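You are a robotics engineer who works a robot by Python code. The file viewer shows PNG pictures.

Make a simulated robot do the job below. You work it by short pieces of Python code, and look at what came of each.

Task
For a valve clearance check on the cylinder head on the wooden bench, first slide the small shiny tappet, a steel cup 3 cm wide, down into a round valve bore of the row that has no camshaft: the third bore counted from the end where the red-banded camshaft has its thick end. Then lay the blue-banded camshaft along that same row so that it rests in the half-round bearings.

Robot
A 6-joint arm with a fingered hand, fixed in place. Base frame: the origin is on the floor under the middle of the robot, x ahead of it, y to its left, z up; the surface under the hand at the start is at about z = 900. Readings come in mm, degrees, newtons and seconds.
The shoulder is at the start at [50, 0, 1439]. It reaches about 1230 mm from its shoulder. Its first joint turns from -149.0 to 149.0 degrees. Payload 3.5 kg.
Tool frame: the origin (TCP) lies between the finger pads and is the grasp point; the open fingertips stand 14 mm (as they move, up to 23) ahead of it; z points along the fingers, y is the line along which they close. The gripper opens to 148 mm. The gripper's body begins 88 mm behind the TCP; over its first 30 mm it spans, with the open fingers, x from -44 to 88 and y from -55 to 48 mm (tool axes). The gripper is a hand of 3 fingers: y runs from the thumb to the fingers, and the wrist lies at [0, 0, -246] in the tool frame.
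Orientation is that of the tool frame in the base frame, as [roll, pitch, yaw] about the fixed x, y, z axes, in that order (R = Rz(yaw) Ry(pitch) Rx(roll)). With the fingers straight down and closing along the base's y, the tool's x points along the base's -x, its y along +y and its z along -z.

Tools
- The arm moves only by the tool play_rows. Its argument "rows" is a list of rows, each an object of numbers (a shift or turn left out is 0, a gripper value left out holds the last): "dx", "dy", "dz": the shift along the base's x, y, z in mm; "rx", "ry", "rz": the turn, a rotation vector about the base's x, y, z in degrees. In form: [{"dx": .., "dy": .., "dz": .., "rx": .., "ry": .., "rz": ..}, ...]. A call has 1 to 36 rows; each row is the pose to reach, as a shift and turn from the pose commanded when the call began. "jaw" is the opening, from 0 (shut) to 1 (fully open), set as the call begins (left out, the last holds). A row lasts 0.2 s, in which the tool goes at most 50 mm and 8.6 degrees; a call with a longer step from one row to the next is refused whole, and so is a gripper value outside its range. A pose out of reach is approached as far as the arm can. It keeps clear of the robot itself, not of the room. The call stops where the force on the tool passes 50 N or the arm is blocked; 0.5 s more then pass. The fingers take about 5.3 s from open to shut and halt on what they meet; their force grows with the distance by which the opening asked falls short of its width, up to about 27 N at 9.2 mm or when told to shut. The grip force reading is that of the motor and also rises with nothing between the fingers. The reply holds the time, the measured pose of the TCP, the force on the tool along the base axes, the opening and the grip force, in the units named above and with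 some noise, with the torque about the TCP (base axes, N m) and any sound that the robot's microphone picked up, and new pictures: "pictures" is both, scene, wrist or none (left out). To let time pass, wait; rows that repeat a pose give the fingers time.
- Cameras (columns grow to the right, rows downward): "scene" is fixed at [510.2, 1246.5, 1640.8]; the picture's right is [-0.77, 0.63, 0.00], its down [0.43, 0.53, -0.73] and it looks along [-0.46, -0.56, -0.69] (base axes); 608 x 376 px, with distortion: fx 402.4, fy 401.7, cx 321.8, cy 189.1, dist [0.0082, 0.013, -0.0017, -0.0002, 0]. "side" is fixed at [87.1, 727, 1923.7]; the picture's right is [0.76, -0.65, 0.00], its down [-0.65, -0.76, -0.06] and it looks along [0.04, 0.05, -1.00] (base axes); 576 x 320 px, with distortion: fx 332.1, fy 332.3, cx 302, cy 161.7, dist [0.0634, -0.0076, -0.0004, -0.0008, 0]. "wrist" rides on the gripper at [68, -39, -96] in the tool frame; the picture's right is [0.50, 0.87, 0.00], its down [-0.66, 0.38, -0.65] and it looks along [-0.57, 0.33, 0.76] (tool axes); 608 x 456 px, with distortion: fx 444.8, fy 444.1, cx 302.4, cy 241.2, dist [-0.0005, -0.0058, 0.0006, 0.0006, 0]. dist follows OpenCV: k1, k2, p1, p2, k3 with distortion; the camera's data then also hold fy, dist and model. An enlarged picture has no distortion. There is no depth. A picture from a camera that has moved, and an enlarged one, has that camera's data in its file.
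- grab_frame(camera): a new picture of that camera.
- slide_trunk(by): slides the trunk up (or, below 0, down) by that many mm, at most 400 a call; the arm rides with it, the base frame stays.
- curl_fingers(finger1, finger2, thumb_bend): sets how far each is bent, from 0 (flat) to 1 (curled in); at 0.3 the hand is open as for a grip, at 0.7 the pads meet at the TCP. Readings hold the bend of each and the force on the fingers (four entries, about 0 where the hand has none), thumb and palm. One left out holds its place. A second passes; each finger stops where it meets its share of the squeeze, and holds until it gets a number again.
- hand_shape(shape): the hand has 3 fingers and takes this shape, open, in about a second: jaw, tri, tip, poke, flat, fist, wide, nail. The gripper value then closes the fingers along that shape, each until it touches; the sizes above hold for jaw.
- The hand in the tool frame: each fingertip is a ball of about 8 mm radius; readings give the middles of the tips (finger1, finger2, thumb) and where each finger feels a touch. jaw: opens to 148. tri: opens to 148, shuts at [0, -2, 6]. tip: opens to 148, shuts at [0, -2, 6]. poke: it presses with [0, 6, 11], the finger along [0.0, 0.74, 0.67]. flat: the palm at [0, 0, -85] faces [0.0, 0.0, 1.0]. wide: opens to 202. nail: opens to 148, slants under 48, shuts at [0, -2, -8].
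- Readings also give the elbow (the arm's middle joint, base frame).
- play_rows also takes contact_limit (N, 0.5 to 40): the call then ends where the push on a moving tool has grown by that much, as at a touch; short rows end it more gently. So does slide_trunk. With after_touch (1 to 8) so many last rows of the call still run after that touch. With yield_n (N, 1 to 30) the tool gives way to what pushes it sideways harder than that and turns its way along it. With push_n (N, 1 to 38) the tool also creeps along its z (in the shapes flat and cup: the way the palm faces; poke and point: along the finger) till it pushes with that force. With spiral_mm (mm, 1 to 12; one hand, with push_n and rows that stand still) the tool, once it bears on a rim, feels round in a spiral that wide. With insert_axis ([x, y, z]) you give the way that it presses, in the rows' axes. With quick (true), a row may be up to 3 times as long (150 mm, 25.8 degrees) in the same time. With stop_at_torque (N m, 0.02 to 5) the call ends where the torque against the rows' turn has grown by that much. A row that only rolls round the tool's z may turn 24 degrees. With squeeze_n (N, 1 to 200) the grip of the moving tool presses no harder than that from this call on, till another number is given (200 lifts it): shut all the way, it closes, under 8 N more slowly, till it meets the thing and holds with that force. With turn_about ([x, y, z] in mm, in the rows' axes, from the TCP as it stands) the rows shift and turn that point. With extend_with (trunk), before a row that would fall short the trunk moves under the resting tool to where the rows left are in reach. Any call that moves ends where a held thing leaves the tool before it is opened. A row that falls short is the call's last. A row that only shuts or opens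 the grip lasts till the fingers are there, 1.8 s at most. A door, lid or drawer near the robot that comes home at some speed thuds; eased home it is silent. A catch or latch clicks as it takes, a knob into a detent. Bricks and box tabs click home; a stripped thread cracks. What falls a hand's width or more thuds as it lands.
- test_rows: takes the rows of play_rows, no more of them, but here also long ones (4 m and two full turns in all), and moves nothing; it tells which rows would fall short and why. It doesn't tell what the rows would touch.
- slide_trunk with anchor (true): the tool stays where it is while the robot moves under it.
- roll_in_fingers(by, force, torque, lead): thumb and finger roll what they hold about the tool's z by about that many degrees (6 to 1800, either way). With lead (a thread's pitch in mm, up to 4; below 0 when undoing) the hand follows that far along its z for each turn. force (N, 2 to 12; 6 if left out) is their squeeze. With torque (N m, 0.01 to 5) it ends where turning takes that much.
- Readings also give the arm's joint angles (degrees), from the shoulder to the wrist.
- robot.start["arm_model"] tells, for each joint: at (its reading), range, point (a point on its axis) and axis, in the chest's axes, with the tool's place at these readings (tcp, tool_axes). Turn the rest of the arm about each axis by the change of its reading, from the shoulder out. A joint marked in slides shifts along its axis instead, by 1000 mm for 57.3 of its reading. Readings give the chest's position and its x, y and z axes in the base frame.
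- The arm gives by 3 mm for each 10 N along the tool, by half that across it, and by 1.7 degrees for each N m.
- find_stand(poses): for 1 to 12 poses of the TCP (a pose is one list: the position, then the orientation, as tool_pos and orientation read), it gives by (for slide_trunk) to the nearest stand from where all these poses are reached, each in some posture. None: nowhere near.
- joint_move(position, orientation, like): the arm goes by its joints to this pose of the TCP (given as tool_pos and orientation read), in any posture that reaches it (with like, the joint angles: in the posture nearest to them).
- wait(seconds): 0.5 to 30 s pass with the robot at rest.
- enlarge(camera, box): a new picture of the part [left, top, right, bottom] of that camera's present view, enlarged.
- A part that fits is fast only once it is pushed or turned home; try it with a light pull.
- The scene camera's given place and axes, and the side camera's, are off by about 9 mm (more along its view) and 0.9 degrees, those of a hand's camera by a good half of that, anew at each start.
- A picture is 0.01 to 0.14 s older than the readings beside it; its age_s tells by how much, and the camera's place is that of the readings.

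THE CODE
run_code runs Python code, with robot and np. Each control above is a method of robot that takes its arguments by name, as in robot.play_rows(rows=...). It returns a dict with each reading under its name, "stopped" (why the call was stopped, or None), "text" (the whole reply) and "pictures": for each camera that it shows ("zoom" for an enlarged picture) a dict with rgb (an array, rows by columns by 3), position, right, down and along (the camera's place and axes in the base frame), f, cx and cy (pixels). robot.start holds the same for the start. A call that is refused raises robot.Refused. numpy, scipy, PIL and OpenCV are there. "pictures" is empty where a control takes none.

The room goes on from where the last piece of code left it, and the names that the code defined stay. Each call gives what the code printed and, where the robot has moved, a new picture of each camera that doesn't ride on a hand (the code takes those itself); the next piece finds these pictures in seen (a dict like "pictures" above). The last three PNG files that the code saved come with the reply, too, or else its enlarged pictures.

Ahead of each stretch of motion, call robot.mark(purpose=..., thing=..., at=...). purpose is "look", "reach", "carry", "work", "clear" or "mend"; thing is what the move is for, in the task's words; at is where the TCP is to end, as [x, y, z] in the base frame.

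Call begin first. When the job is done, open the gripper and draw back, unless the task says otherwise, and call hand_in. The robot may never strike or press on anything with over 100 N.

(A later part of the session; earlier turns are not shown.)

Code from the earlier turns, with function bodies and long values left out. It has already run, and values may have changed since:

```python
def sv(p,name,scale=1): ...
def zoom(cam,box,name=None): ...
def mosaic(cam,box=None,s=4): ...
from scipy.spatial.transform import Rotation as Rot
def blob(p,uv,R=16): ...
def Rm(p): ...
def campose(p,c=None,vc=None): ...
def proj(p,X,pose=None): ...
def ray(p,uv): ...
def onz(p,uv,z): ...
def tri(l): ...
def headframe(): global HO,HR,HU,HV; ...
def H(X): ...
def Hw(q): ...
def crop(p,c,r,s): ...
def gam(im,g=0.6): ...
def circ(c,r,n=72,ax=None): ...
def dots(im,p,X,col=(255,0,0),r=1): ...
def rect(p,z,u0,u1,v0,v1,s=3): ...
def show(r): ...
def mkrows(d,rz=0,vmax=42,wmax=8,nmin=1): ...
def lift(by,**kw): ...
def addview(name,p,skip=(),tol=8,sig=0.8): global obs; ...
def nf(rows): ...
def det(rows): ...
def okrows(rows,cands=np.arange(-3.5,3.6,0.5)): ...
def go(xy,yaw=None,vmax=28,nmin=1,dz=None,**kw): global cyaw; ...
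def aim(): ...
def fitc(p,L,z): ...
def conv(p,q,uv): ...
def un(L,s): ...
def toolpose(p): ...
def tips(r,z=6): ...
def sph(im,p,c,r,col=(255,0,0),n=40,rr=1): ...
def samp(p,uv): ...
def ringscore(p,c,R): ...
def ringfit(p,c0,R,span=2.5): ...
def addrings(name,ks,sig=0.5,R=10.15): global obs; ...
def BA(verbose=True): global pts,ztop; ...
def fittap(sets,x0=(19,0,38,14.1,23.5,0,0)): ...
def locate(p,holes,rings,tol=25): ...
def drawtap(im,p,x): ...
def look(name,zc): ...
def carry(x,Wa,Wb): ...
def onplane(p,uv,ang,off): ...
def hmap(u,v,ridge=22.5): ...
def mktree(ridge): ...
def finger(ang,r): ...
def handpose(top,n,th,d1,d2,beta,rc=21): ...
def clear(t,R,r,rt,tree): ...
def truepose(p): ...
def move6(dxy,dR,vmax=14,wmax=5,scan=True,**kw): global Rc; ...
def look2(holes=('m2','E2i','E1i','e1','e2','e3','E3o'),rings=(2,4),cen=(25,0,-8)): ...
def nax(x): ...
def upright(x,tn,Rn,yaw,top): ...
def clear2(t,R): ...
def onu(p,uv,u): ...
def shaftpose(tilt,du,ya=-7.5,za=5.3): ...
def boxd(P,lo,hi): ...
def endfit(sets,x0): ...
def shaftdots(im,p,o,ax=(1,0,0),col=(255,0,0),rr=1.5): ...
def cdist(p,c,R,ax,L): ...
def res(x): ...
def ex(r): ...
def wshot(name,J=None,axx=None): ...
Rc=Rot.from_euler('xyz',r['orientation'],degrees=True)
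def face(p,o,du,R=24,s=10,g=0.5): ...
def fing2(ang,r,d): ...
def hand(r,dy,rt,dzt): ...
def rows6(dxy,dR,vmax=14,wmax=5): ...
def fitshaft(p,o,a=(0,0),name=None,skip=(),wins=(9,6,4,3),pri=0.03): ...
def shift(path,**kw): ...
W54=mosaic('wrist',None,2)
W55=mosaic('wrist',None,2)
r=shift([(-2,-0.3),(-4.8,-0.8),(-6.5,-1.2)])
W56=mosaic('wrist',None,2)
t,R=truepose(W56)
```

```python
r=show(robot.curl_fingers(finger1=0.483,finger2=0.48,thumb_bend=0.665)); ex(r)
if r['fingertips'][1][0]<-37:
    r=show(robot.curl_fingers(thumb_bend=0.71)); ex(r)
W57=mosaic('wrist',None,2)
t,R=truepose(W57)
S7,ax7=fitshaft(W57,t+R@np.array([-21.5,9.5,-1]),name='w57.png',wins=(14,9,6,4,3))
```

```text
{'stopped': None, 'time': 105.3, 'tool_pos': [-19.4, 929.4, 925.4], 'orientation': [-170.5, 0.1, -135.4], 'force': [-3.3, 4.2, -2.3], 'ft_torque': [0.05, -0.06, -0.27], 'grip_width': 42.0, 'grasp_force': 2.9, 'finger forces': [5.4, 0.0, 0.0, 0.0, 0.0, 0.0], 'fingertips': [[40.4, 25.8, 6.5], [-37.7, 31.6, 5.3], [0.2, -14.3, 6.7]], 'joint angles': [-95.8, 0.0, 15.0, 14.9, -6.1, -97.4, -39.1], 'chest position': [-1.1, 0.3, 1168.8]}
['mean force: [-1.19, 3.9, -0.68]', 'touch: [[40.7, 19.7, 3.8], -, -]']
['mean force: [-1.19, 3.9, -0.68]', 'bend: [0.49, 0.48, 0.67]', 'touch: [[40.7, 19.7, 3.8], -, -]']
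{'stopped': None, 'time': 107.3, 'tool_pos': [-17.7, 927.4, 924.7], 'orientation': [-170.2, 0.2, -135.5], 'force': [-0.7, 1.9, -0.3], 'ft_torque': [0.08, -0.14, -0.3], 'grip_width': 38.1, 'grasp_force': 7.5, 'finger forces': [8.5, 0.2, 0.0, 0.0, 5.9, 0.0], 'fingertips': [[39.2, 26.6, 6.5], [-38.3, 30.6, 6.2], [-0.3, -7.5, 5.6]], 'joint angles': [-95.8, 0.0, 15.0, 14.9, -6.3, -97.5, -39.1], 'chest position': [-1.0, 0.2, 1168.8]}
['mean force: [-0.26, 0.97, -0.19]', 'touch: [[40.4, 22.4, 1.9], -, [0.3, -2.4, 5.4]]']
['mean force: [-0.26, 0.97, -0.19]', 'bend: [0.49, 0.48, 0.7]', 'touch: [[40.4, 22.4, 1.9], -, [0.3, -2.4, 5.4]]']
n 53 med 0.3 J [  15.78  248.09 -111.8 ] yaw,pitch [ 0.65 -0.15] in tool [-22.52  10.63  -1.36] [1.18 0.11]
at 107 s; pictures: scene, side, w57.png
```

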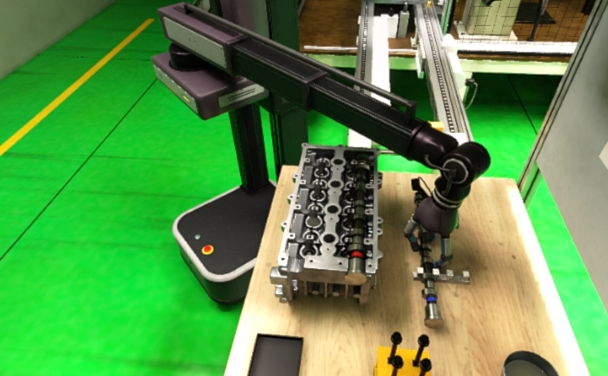

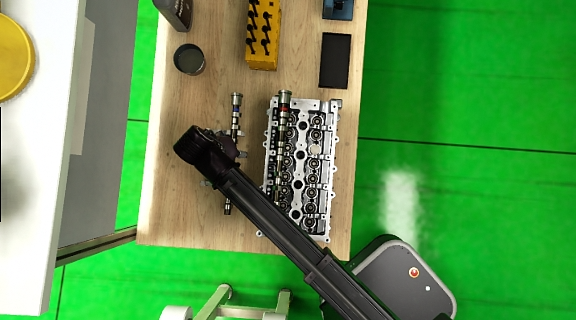

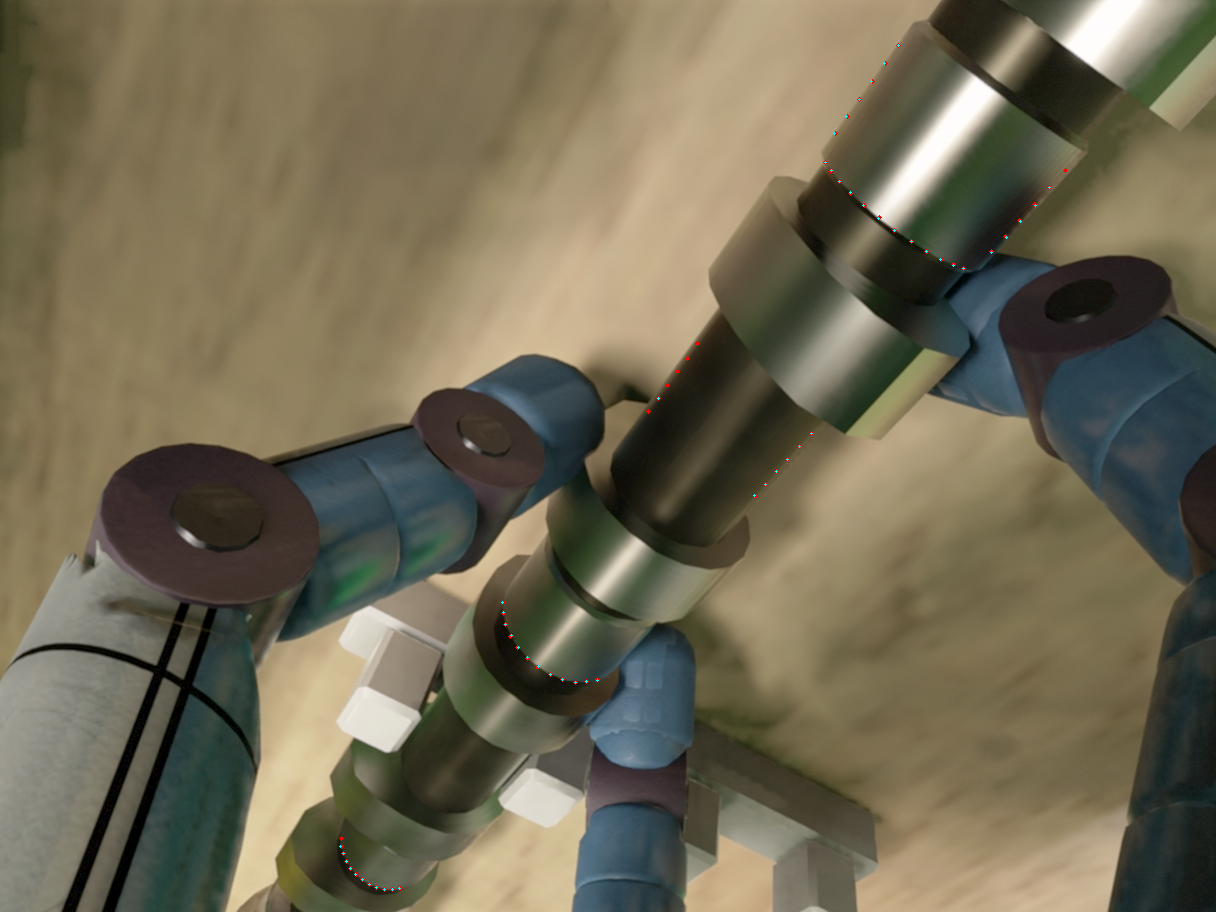

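```python
r=show(robot.curl_fingers(thumb_bend=0.735)); ex(r)
W58=mosaic('wrist',None,2)
t,R=truepose(W58)
S8,ax8=fitshaft(W58,t+R@np.array([-22.5,12,-1.5]),a=(0.011,0),name='w58.png',wins=(14,9,6,4,3))
```

```text
{'stopped': None, 'time': 108.3, 'tool_pos': [-15.9, 925.7, 924.6], 'orientation': [-170.2, 0.0, -135.6], 'force': [1.4, -2.2, -0.1], 'ft_torque': [0.03, -0.1, -0.33], 'grip_width': 37.5, 'grasp_force': 14.2, 'finger forces': [11.2, 3.0, 0.0, 0.0, 15.8, 0.1], 'fingertips': [[39.1, 30.3, 6.9], [-37.7, 32.9, 4.8], [0.4, -4.1, 4.1]], 'joint angles': [-95.7, 0.0, 14.9, 14.9, -6.2, -97.6, -39.1], 'chest position': [-0.8, -0.0, 1168.8]}
['mean force: [1.08, -0.08, -0.04]', 'touch: [[40.9, 26.3, 3.0], [-39.3, 26.0, 2.3], [0.3, -0.1, 4.4]]']
['mean force: [1.08, -0.08, -0.04]', 'bend: [0.48, 0.48, 0.71]', 'touch: [[40.9, 26.3, 3.0], [-39.3, 26.0, 2.3], [0.3, -0.1, 4.4]]']
n 57 med 0.5 J [  15.73  248.09 -109.8 ] yaw,pitch [ 0.72 -0.18] in tool [-22.29  13.96  -2.16] [ 1.38 -0.02]
at 108 s; pictures: scene, side, w58.png
```

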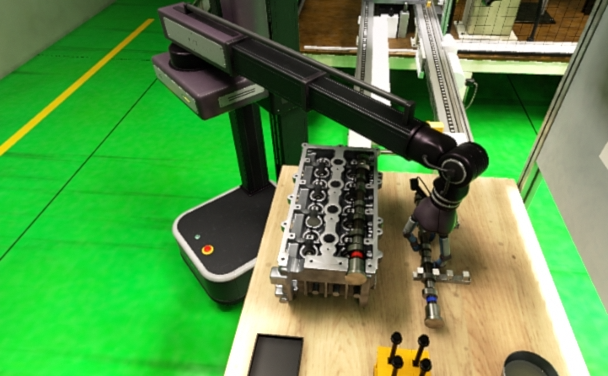

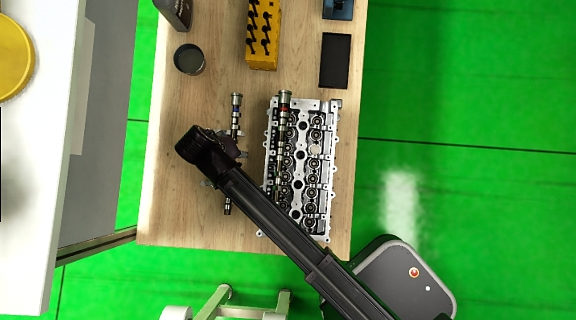

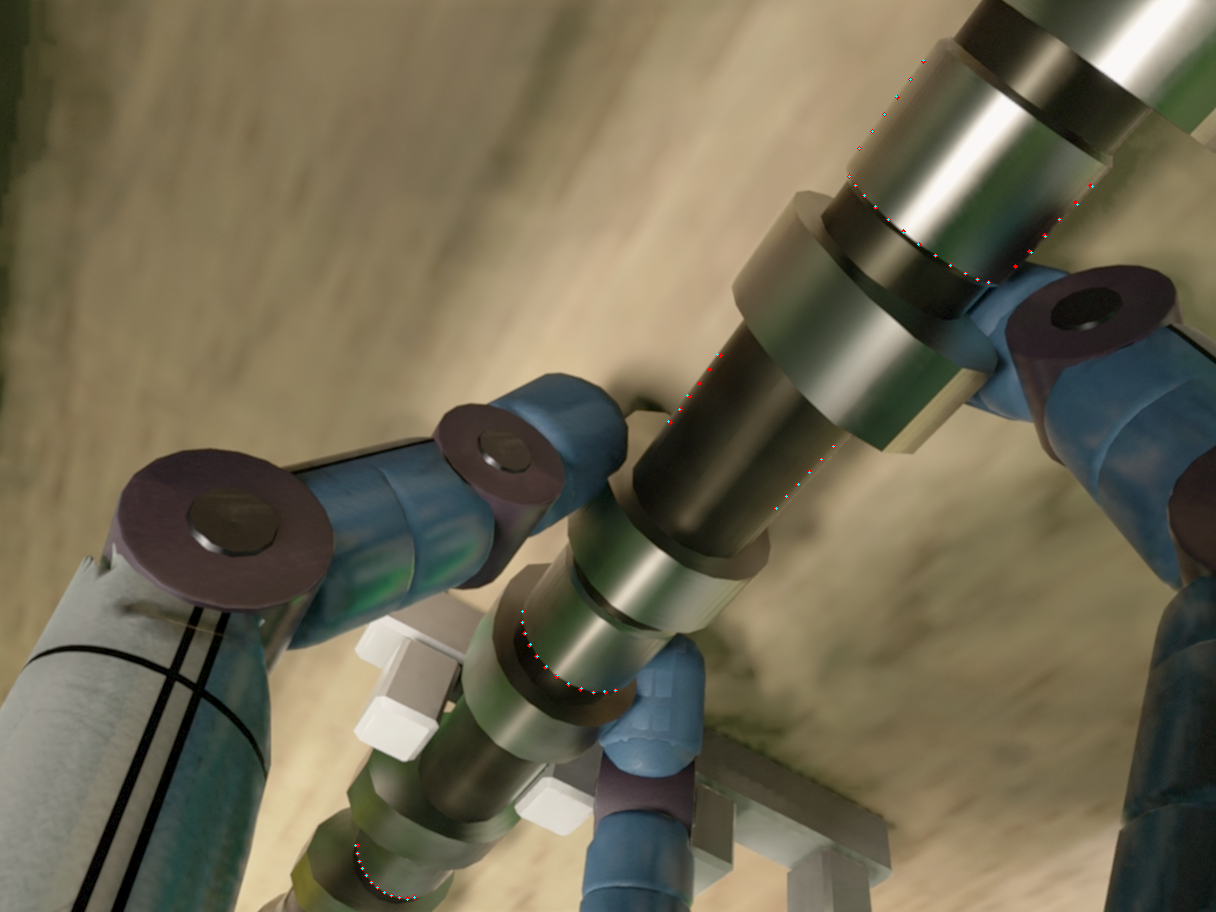

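```python
r=show(robot.wait(seconds=2)); ex(r)
W59=mosaic('wrist',None,2)
t,R=truepose(W59)
S9,ax9=fitshaft(W59,t+R@np.array([-22.3,14,-2]),a=(0.012,0),name='w59.png',wins=(14,9,6,4,3))
sv(np.hstack([face(W59,S9+ax9*d-[d,0,0],d) for d in (-67,-25.5,12.4)]),'faces.png')
S59=mosaic('scene',[385,200,486,325],6); sv(gam(S59['rgb'],0.7),'s59.png',1.5)
```

```text
{'stopped': None, 'time': 110.3, 'tool_pos': [-16.0, 925.8, 924.6], 'orientation': [-170.2, 0.1, -135.6], 'force': [1.6, -1.2, -0.1], 'ft_torque': [0.05, -0.11, -0.31], 'grip_width': 37.5, 'grasp_force': 15.7, 'finger forces': [11.1, 2.9, 0.0, 0.0, 16.0, 0.0], 'fingertips': [[39.1, 30.3, 6.9], [-37.7, 32.9, 4.8], [0.8, -5.3, 5.1]], 'joint angles': [-95.7, 0.0, 14.9, 14.9, -6.2, -97.6, -39.1], 'chest position': [-0.8, -0.0, 1168.8]}
['mean force: [1.41, -1.93, -0.12]', 'touch: [[41.2, 24.7, 2.5], [-38.7, 27.6, 1.6], [-0.1, 0.7, 3.6]]']
['mean force: [1.41, -1.93, -0.12]', 'bend: [0.48, 0.48, 0.71]', 'touch: [[41.2, 24.7, 2.5], [-38.7, 27.6, 1.6], [-0.1, 0.7, 3.6]]']
n 55 med 0.44 J [  15.76  248.   -110.02] yaw,pitch [ 0.7  -0.17] in tool [-22.33  13.75  -1.89] [1.38 0.03]
at 110 s; pictures: scene, side, w59.png, faces.png, s59.png
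```

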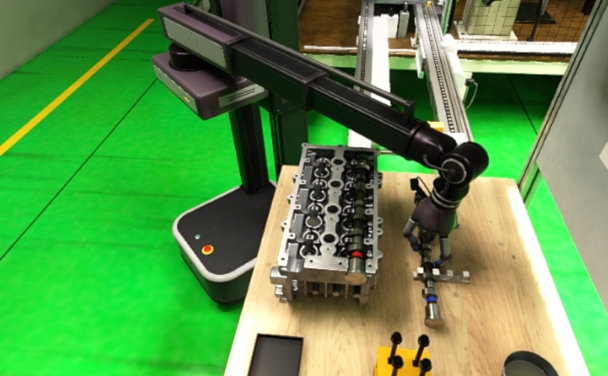

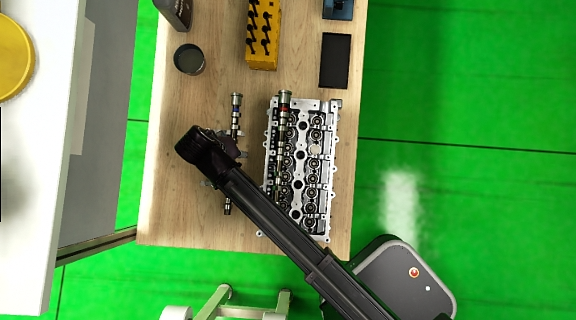

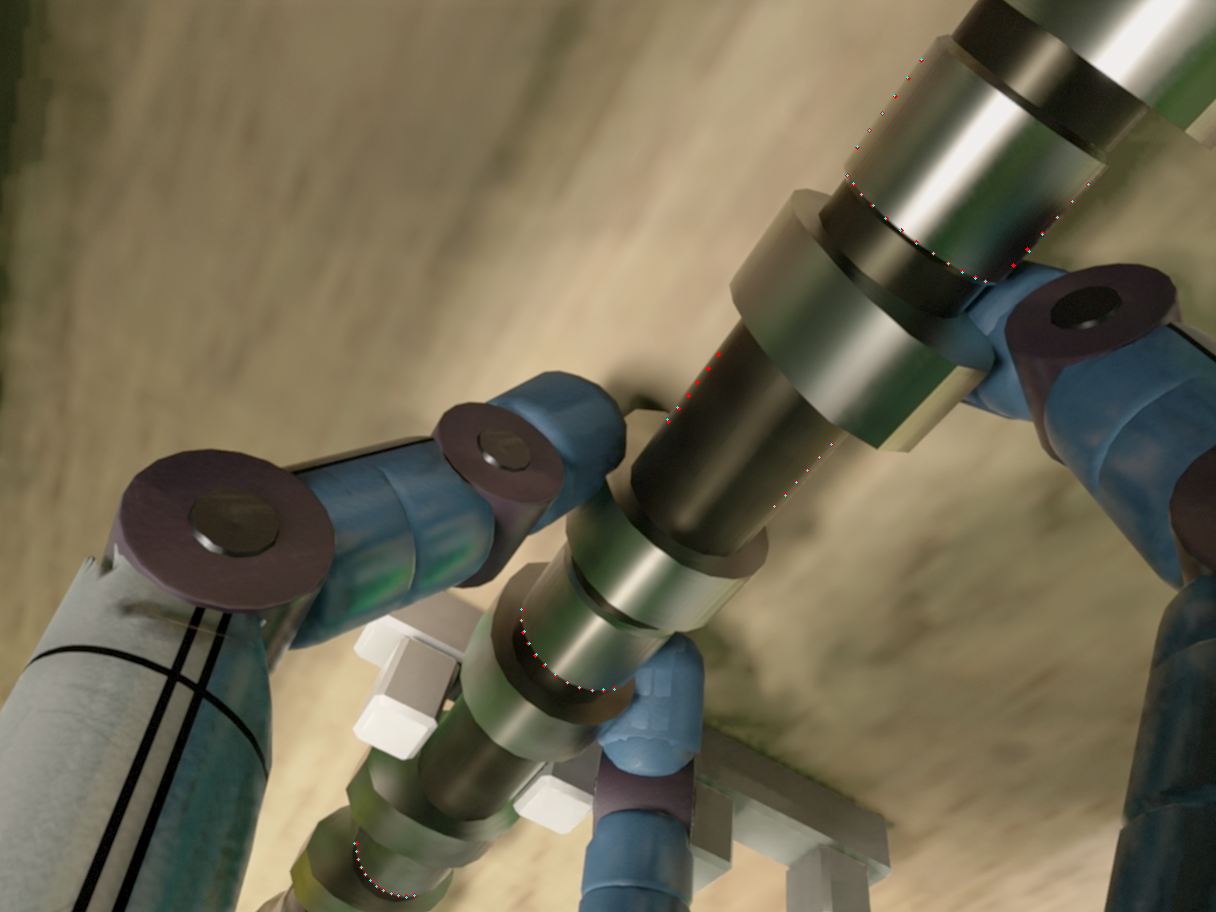

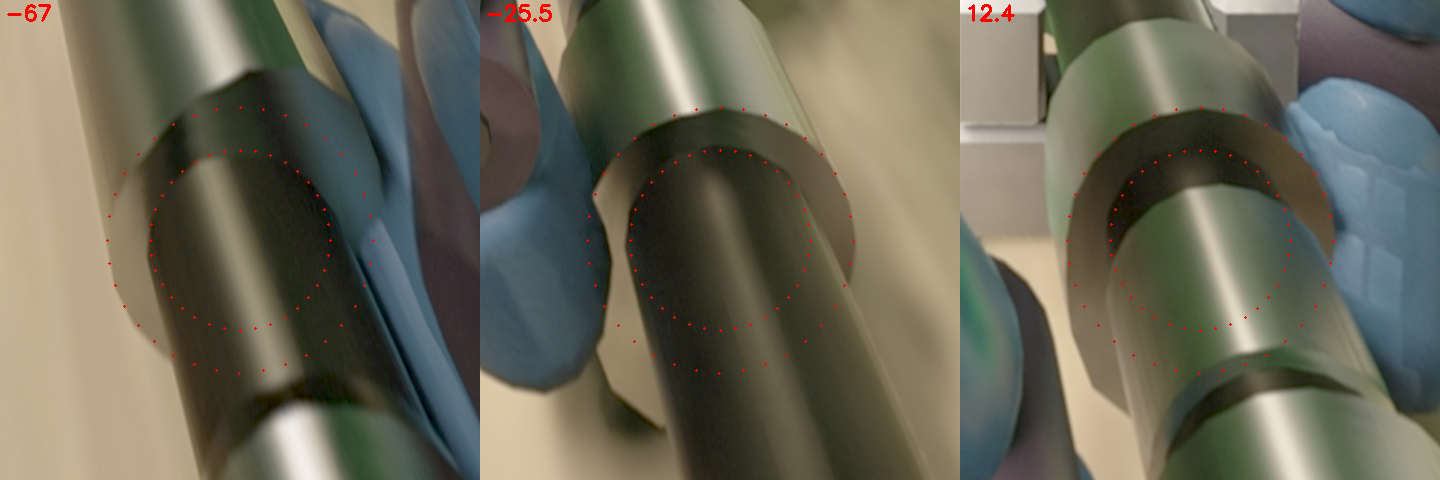

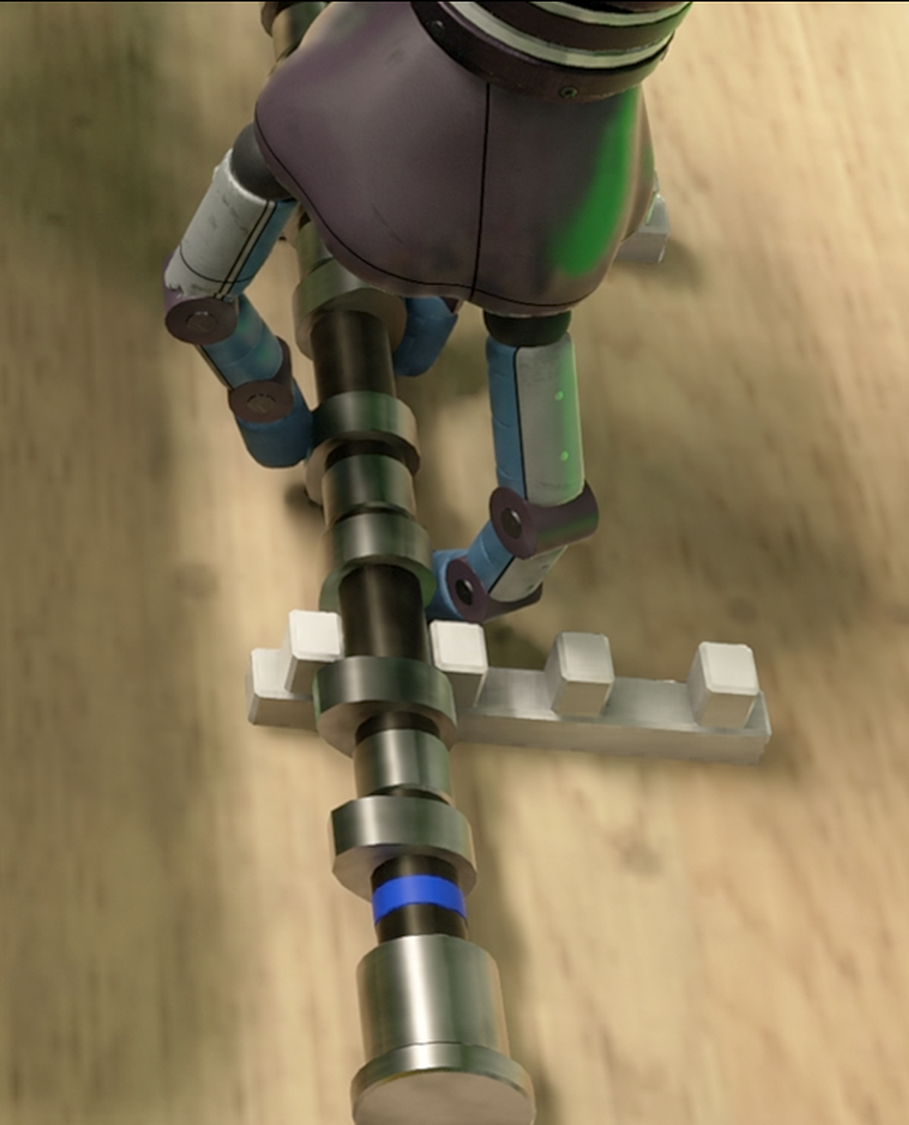

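```python
tg,Rg=shaftpose(22,-22,14,0)
robot.mark(purpose='carry',thing='blue-banded camshaft',at=[float(x) for x in Hw(tg+np.array([4,-18,0]))])
r=move6((HR@np.array([0,-2.0,0]))[:2],Rot.from_euler('z',-1.8,degrees=True),squeeze_n=20); ex(r)
r=show(robot.curl_fingers(thumb_bend=0.76)); ex(r)
def inhand(name,J,yaw,pit=0,wins=(14,9,6,4,3)):
    W=mosaic('wrist',None,2); t,R=truepose(W)
    a=R@np.array([-1,np.radians(yaw),np.radians(pit)])
    S,a=fitshaft(W,t+R@np.array(J),a=a[1:]/a[0],name=name,wins=wins); W['J']=R.T@(S-t); W['a']=R.T@a
    return W
W60=inhand('w60.png',[-22.3,15,-2],2.4)
```

```text
ok [-3.5 -3.  -2.5 -2.  -1.5 -1.  -0.5  0.   0.5  1.   1.5] dz -1.0 rows 1
{'stopped': None, 'time': 111.1, 'tool_pos': [-16.0, 925.8, 924.4], 'orientation': [-170.2, 0.0, -136.5], 'force': [-1.6, 0.9, 0.0], 'ft_torque': [-0.06, -0.06, 0.09], 'grip_width': 38.7, 'grasp_force': 8.7, 'finger forces': [3.4, 5.8, 0.0, 0.0, 8.0, 0.0], 'fingertips': [[40.3, 30.3, 6.9], [-37.5, 33.4, 5.9], [0.1, -4.9, 3.6]], 'joint angles': [-95.7, 0.0, 14.9, 14.9, -6.2, -97.6, -38.2], 'chest position': [-1.0, 0.1, 1168.8]}
['touch: [[40.9, 24.9, 3.1], [-39.7, 27.8, 1.4], [-0.5, 0.5, 3.3]]', "joints allow a turn about the tool's z of: [210.0, -130.0]"]
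['bend: [0.47, 0.48, 0.7]', 'touch: [[40.9, 24.9, 3.1], [-39.7, 27.8, 1.4], [-0.5, 0.5, 3.3]]']
{'stopped': None, 'time': 112.0, 'tool_pos': [-15.0, 925.2, 925.5], 'orientation': [-170.0, -0.1, -136.5], 'force': [-0.8, -0.6, -1.4], 'ft_torque': [-0.13, 0.07, 0.11], 'grip_width': 38.7, 'grasp_force': 10.6, 'finger forces': [3.8, 7.7, 0.0, 0.0, 9.9, 0.1], 'fingertips': [[39.5, 31.3, 6.6], [-38.2, 33.7, 4.8], [0.1, -3.8, 3.3]], 'joint angles': [-95.6, 0.0, 14.9, 14.9, -6.1, -97.9, -38.3], 'chest position': [-0.9, 0.4, 1168.8]}
['mean force: [-0.62, -0.34, -0.92]', 'touch: [[41.8, 26.1, 1.7], [-39.9, 27.9, 2.0], [0.6, 1.3, 1.8]]']
['mean force: [-0.62, -0.34, -0.92]', 'bend: [0.47, 0.48, 0.71]', 'touch: [[41.8, 26.1, 1.7], [-39.9, 27.9, 2.0], [0.6, 1.3, 1.8]]']
n 56 med 0.52 J [  16.25  247.83 -109.88] yaw,pitch [ 0.3 -0.3] in tool [-22.06  14.85  -2.71] [ 1.83 -0.13]
at 112 s; pictures: scene, side, w60.png
```

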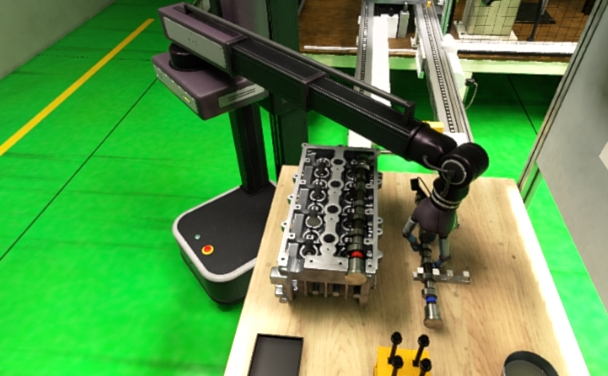

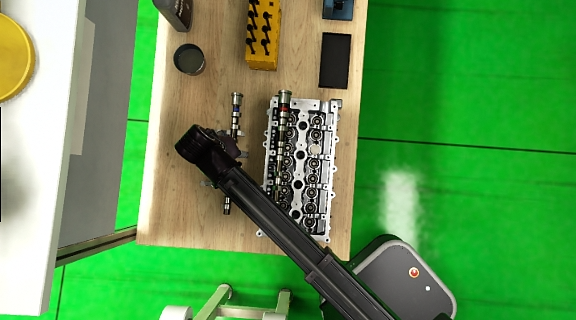

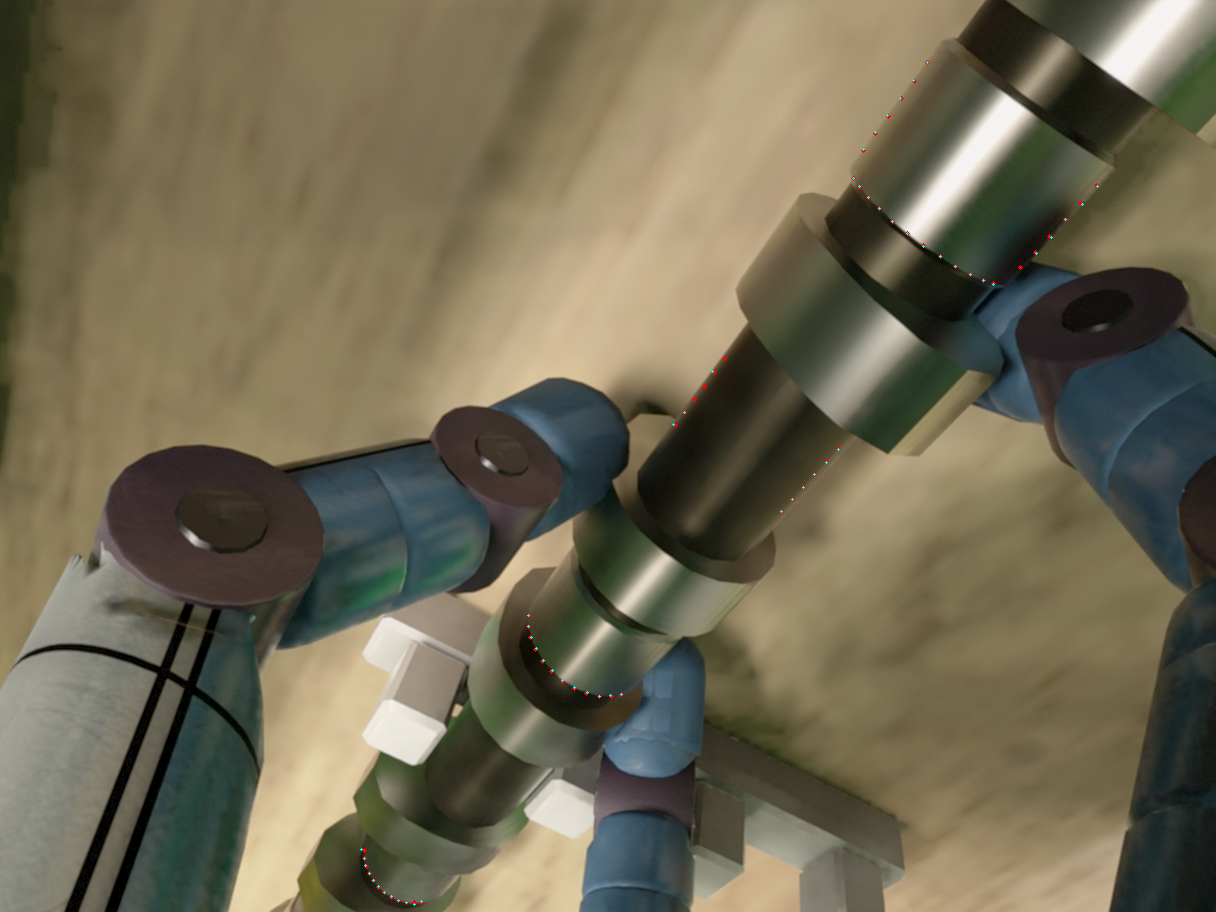

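```python
t,R=truepose(W60)
robot.mark(purpose='mend',thing='blue-banded camshaft',at=[float(x) for x in Hw(t+np.array([1,5.5,0]))])
rows=[]
for k in (0.08,0.22,0.4,0.6,0.78,0.92,1.0):
    d=HR@np.array([1.0,13.0,0])*k; rows.append(dict(dx=float(d[0]),dy=float(d[1]),rz=2.0*k))
r=show(robot.play_rows(rows=okrows(rows),jaw=0.515,squeeze_n=200)); ex(r)
Rc=Rot.from_euler('z',2.0,degrees=True)*Rc
W61=inhand('w61.png',[-21,1.5,-0.5],0.2)
```

```text
Traceback (most recent call last):
  File "code105", line 6, in <module>
    r=show(robot.play_rows(rows=okrows(rows),jaw=0.515,squeeze_n=200)); ex(r)
                                ~~~~~~^^^^^^
  File "code16", line 4, in okrows
    if not ok: raise RuntimeError('no rows pass')
               ^^^^^^^^^^^^^^^^^^^^^^^^^^^^^^^^^^
RuntimeError: no rows pass
at 112 s; pictures: scene, side
```

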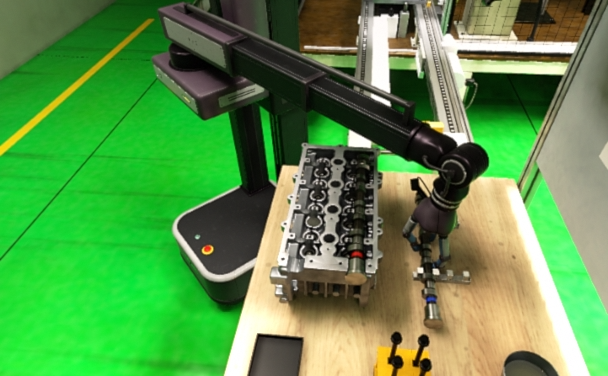

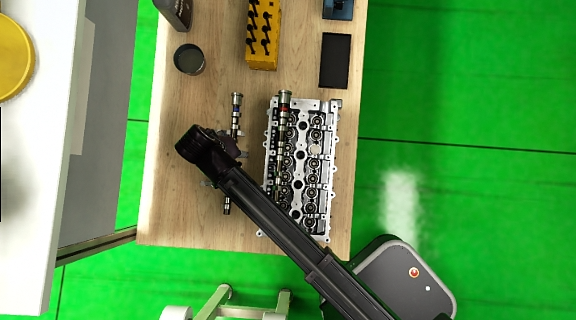

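```python
for dz in (-3,-2,-1,0,1,2,3,4):
    print(dz,robot.test_rows(rows=[dict(q,dz=dz) for q in rows])['text'][:260])
```

```text
-3 would fall short: row 3, 4, 5, 6, 7 (row 3: the arm is stretched; short by 4.0 mm and 0.0 degrees; no clear posture reaches the last pose from here; with extend_with the robot looks for a place from which the rows are in reach)
fingertips at the last pose, as 
-2 would fall short: row 5, 6, 7 (row 5: the arm is stretched; short by 4.0 mm and 0.0 degrees; no clear posture reaches the last pose from here; with extend_with the robot looks for a place from which the rows are in reach)
fingertips at the last pose, as now be
-1 would fall short: row 6, 7 (row 6: the arm would meet the robot's body; short by 4.0 mm and 1.0 degrees; no clear posture reaches the last pose from here; with extend_with the robot looks for a place from which the rows are in reach)
fingertips at the last pos
0 would fall short: row 6, 7 (row 6: the arm would meet the robot's body; short by 4.0 mm and 1.0 degrees; no clear posture reaches the last pose from here; with extend_with the robot looks for a place from which the rows are in reach)
fingertips at the last pos
1 would fall short: row 6, 7 (row 6: the arm would meet the robot's body; short by 4.0 mm and 1.0 degrees; no clear posture reaches the last pose from here; with extend_with the robot looks for a place from which the rows are in reach)
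fingertips at the last pos
2 would fall short: row 6, 7 (row 6: the arm would meet the robot's body; short by 4.0 mm and 1.0 degrees; no clear posture reaches the last pose from here; with extend_with the robot looks for a place from which the rows are in reach)
fingertips at the last pos
3 would fall short: row 1, 2, 3, 4, 5, 6, 7 (row 1: the arm is stretched; short by 3.0 mm and 0.0 degrees; no clear posture reaches the last pose from here; with extend_with the robot looks for a place from which the rows are in reach)
fingertips at the last pos
4 would fall short: row 1, 2, 3, 4, 5, 6, 7 (row 1: the arm is stretched; short by 4.0 mm and 0.0 degrees; no clear posture reaches the last pose from here; with extend_with the robot looks for a place from which the rows are in reach)
fingertips at the last pos
at 112 s; pictures: scene, side
```

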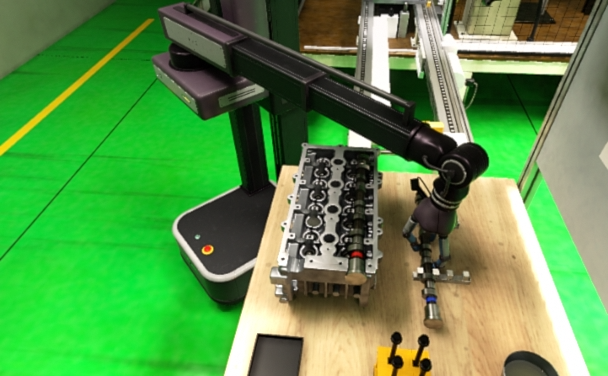

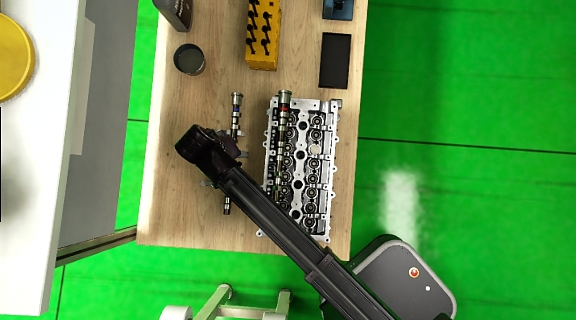

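```python
def why(rows):
    t=robot.test_rows(rows=rows)['text']; return t.split('\n')[0][:150]
for dv,rz in ((13,0),(13,1),(13,1.5),(0,2),(0,4),(13,-2),(20,0)):
    rr=[]
    for k in (0.08,0.22,0.4,0.6,0.78,0.92,1.0):
        d=HR@np.array([1.0,dv,0])*k; rr.append(dict(dx=float(d[0]),dy=float(d[1]),rz=rz*k))
    print(dv,rz,why(rr))
tn,Rn=truepose(W60)
for tilt in (8,12,16,20,24,28):
    tg,Rg=shaftpose(tilt,-21,9,-1); tg=tg+[4,-18,0]
    rr=rows6((HR@(tg-tn))[:2],Rot.from_matrix(HR@Rg@Rn.T@HR.T),vmax=18)
    print(tilt,len(rr),why(rr))
```

```text
13 0 would fall short: row 7 (row 7: the arm would meet the robot's body; short by 4.0 mm and 0.0 degrees; no clear posture reaches the last pose from here
13 1 would fall short: row 6, 7 (row 6: the arm would meet the robot's body; short by 3.0 mm and 0.0 degrees; no clear posture reaches the last pose from h
13 1.5 would fall short: row 6, 7 (row 6: the arm would meet the robot's body; short by 4.0 mm and 0.0 degrees; no clear posture reaches the last pose from h
0 2 every row is in reach
0 4 every row is in reach
13 -2 every row is in reach
20 0 would fall short: row 5, 6, 7 (row 5: the arm would meet the robot's body; short by 6.0 mm and 0.0 degrees; no clear posture reaches the last pose fro
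8 22 every row is in reach
12 22 every row is in reach
16 22 every row is in reach
20 22 every row is in reach
24 22 every row is in reach
28 22 every row is in reach
at 112 s; pictures: scene, side
```

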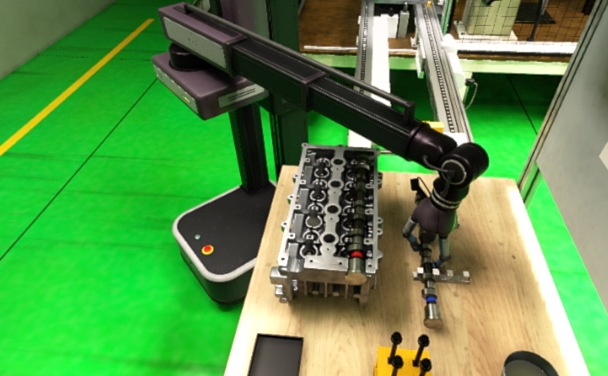

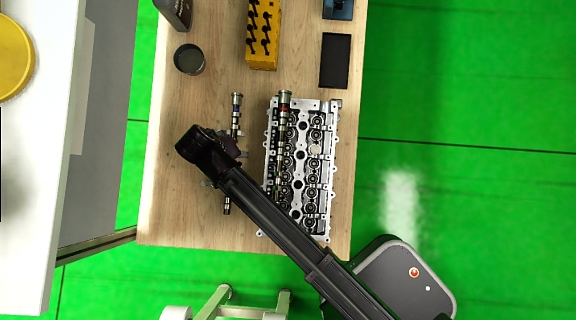

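```python
def mk(ks,du,dv,rz,dt=0):
    rr=[]
    for k in ks:
        d=HR@np.array([du,dv,0])*k; rv=HR@np.array([-dt,0,rz])*k
        z=(Rot.from_rotvec(rv,degrees=True)*Rc).apply([0,0,246])[2]-Rc.apply([0,0,246])[2]
        rr.append(dict(dx=float(d[0]),dy=float(d[1]),dz=float(z),rx=float(rv[0]),ry=float(rv[1]),rz=float(rv[2])))
    return rr
for ks in ((1,),(0.5,1),(0.33,0.67,1),(0.25,0.5,0.75,1),(0.2,0.4,0.6,0.8,1),(0.1,0.25,0.45,0.65,0.85,1,1)):
    for dv,dt in ((13,0),(16,0),(22,0),(13,-1),(13,-2)):
        print(len(ks),dv,dt,why(mk(ks,1,dv,2,dt))[:110])
```

```text
1 13 0 would fall short: row 1 (row 1: the arm would meet the robot's body; short by 4.0 mm and 1.0 degrees; no clear
1 16 0 would fall short: row 1 (row 1: the arm would meet the robot's body; short by 7.0 mm and 1.0 degrees; no clear
1 22 0 would fall short: row 1 (row 1: the arm would meet the robot's body; short by 14.0 mm and 1.0 degrees; no clea
1 13 -1 every row is in reach
1 13 -2 every row is in reach
2 13 0 would fall short: row 2 (row 2: the arm would meet the robot's body; short by 4.0 mm and 1.0 degrees; no clear
2 16 0 would fall short: row 2 (row 2: the arm would meet the robot's body; short by 7.0 mm and 1.0 degrees; no clear
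2 22 0 would fall short: row 2 (row 2: the arm would meet the robot's body; short by 13.0 mm and 1.0 degrees; no clea
2 13 -1 every row is in reach
2 13 -2 every row is in reach
3 13 0 would fall short: row 3 (row 3: the arm would meet the robot's body; short by 5.0 mm and 1.0 degrees; no clear
3 16 0 would fall short: row 3 (row 3: the arm would meet the robot's body; short by 8.0 mm and 1.0 degrees; no clear
3 22 0 would fall short: row 2, 3 (row 2: the arm would meet the robot's body; short by 6.0 mm and 1.0 degrees; no cl
3 13 -1 every row is in reach
3 13 -2 every row is in reach
4 13 0 would fall short: row 4 (row 4: the arm would meet the robot's body; short by 4.0 mm and 1.0 degrees; no clear
4 16 0 would fall short: row 3, 4 (row 3: the arm would meet the robot's body; short by 3.0 mm and 0.0 degrees; no cl
4 22 0 would fall short: row 3, 4 (row 3: the arm would meet the robot's body; short by 8.0 mm and 1.0 degrees; no cl
4 13 -1 every row is in reach
4 13 -2 every row is in reach
5 13 0 would fall short: row 5 (row 5: the arm would meet the robot's body; short by 4.0 mm and 1.0 degrees; no clear
5 16 0 would fall short: row 4, 5 (row 4: the arm would meet the robot's body; short by 3.0 mm and 0.0 degrees; no cl
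5 22 0 would fall short: row 3, 4, 5 (row 3: the arm would meet the robot's body; short by 4.0 mm and 0.0 degrees; no
5 13 -1 every row is in reach
5 13 -2 every row is in reach
7 13 0 would fall short: row 6, 7 (row 6: the arm would meet the robot's body; short by 5.0 mm and 1.0 degrees; no cl
7 16 0 would fall short: row 5, 6, 7 (row 5: the arm would meet the robot's body; short by 5.0 mm and 1.0 degrees; no
7 22 0 would fall short: row 4, 5, 6, 7 (row 4: the arm would meet the robot's body; short by 5.0 mm and 0.0 degrees;
7 13 -1 every row is in reach
7 13 -2 every row is in reach
at 112 s; pictures: scene, side
```

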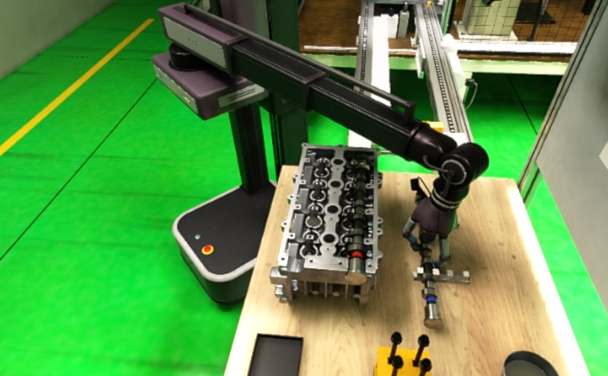

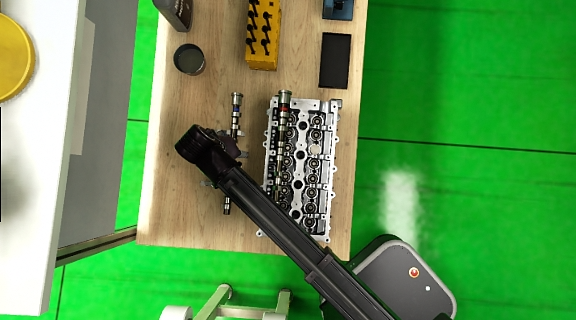

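```python
rows=mk((0.08,0.22,0.4,0.6,0.78,0.92,1.0),1,13,2,-1.1)
r=show(robot.play_rows(rows=okrows(rows),jaw=0.515,squeeze_n=200)); ex(r)
Rc=Rot.from_rotvec([rows[-1][k] for k in('rx','ry','rz')],degrees=True)*Rc
W61=inhand('w61.png',[-21,1.5,-1],0.2)
```

```text
ok [-1.5 -1.  -0.5  0.   0.5  1.   1.5  2.   2.5] dz 0.5 rows 7
{'stopped': None, 'time': 114.1, 'tool_pos': [-25.0, 932.7, 924.3], 'orientation': [-171.2, -0.4, -135.3], 'force': [1.0, -6.1, 0.8], 'ft_torque': [0.04, 0.02, -0.15], 'grip_width': 88.6, 'grasp_force': 0.1, 'finger forces': [0.0, 7.5, 0.1, 0.0, 0.0, 0.0], 'fingertips': [[47.1, 26.8, 6.1], [-51.8, 28.2, 7.3], [0.2, -46.1, 6.1]], 'joint angles': [-95.9, 0.0, 15.1, 15.0, -5.2, -97.1, -39.2], 'chest position': [-0.2, 0.3, 1168.3]}
['touch: [-, [-60.7, 26.4, 7.2], -]', "joints allow a turn about the tool's z of: [210.0, -130.0]"]
['bend: [0.45, 0.42, 0.49]', 'touch: [-, [-60.7, 26.4, 7.2], -]']
n 45 med 0.63 J [  15.51  247.18 -108.88] yaw,pitch [ 0.15 -0.47] in tool [-23.44   2.6   -1.52] [ 0.62 -0.08]
at 118 s; pictures: scene, side, w61.png
```

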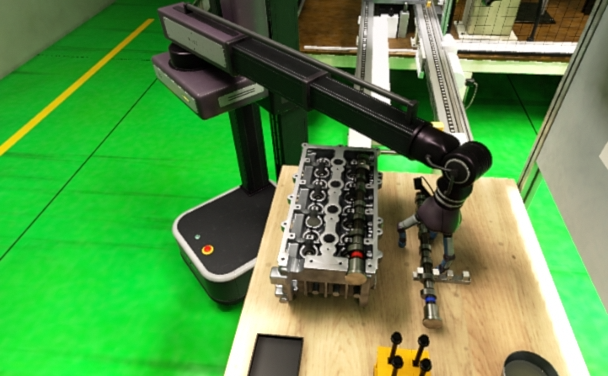

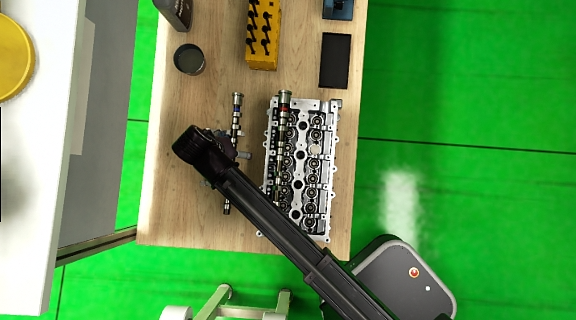

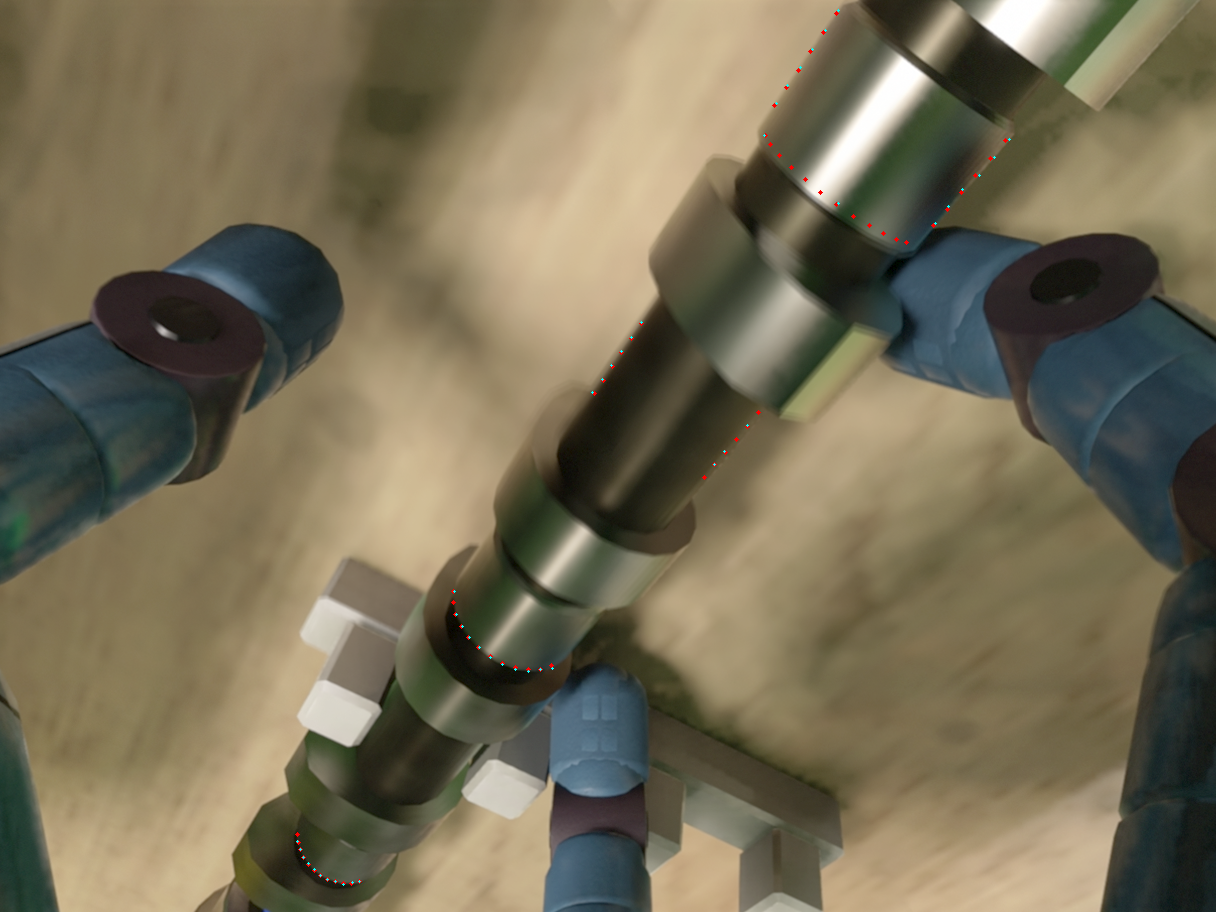

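```python
r=show(robot.curl_fingers(finger1=0.492,finger2=0.492,thumb_bend=0.6)); ex(r)
W62=inhand('w62.png',[-21.5,1.5,-1],0.2)
```

```text
{'stopped': None, 'time': 121.5, 'tool_pos': [-25.2, 935.2, 925.3], 'orientation': [-171.2, -0.4, -135.0], 'force': [0.5, -0.1, -0.1], 'ft_torque': [0.01, 0.01, -0.02], 'grip_width': 49.7, 'grasp_force': 0.1, 'finger forces': [0.0, 0.0, 0.1, 0.0, 0.1, 0.0], 'fingertips': [[41.5, 24.2, 5.9], [-37.1, 20.5, 6.1], [0.1, -27.6, 6.2]], 'joint angles': [-95.9, 0.0, 15.2, 15.1, -5.3, -97.0, -39.4], 'chest position': [0.6, -0.2, 1168.3]}
['mean force: [0.04, -1.86, 0.13]']
['mean force: [0.04, -1.86, 0.13]', 'bend: [0.49, 0.51, 0.6]']
n 50 med 0.59 J [  17.18  248.6  -110.  ] yaw,pitch [ 0.08 -0.28] in tool [-22.15  -0.61  -0.11] [ 0.12 -0.08]
at 121 s; pictures: scene, side, w62.png
```

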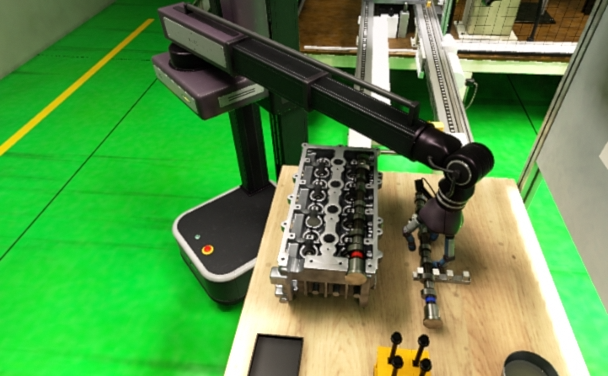

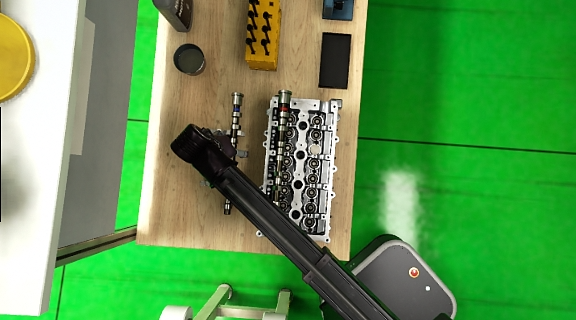

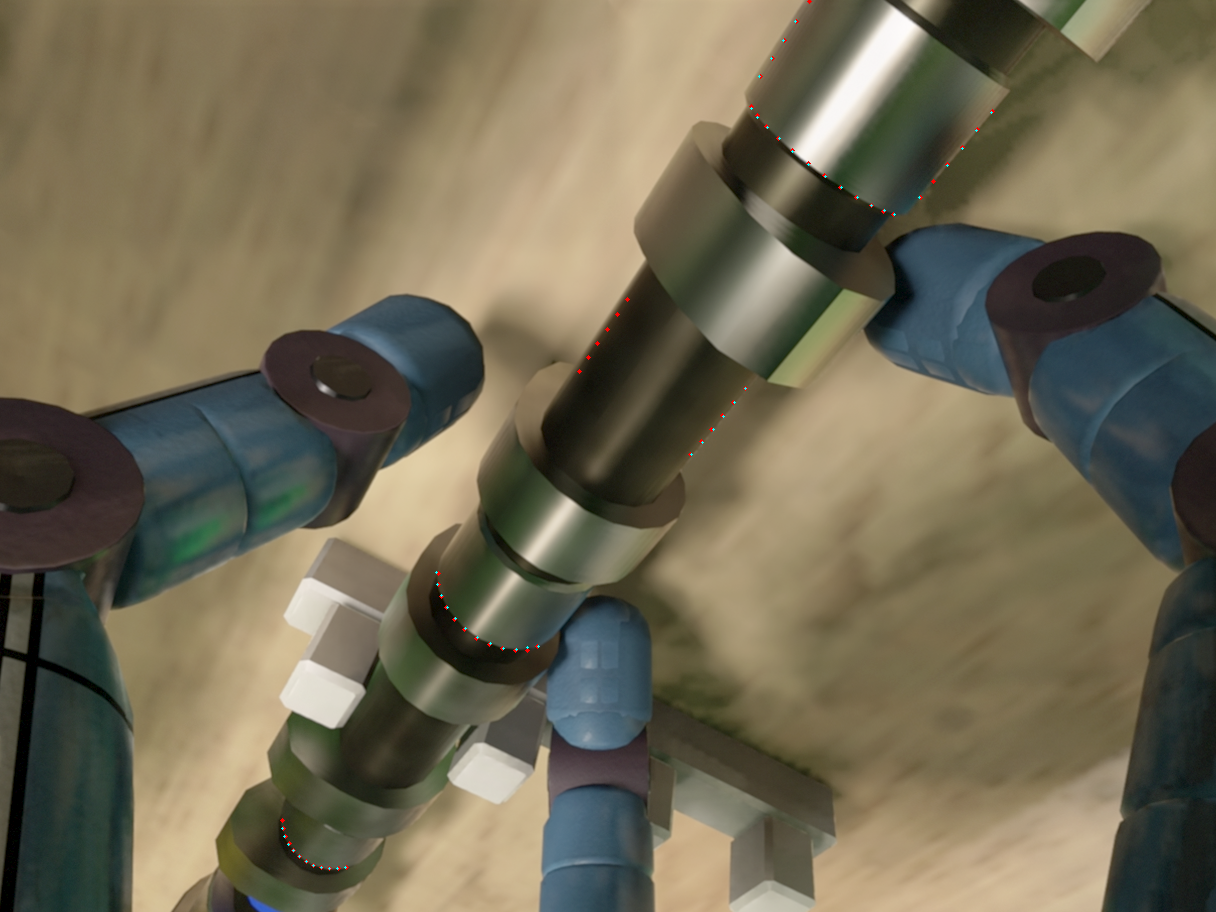

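```python
r=show(robot.curl_fingers(finger1=0.498,finger2=0.488)); ex(r)
```

```text
{'stopped': None, 'time': 122.5, 'tool_pos': [-25.2, 935.3, 925.3], 'orientation': [-171.2, -0.4, -135.0], 'force': [-0.2, -0.9, 0.0], 'ft_torque': [0.01, -0.02, 0.01], 'grip_width': 49.7, 'grasp_force': 0.1, 'finger forces': [0.0, 0.0, 0.0, 0.0, 0.0, 0.0], 'fingertips': [[41.5, 24.2, 5.9], [-42.1, 24.6, 5.7], [0.1, -27.6, 6.2]], 'joint angles': [-95.9, 0.0, 15.2, 15.1, -5.3, -97.0, -39.4], 'chest position': [0.6, -0.3, 1168.3]}
['mean force: [0.12, -0.1, -0.07]']
['mean force: [0.12, -0.1, -0.07]', 'bend: [0.49, 0.48, 0.6]']
at 122 s; pictures: scene, side
```

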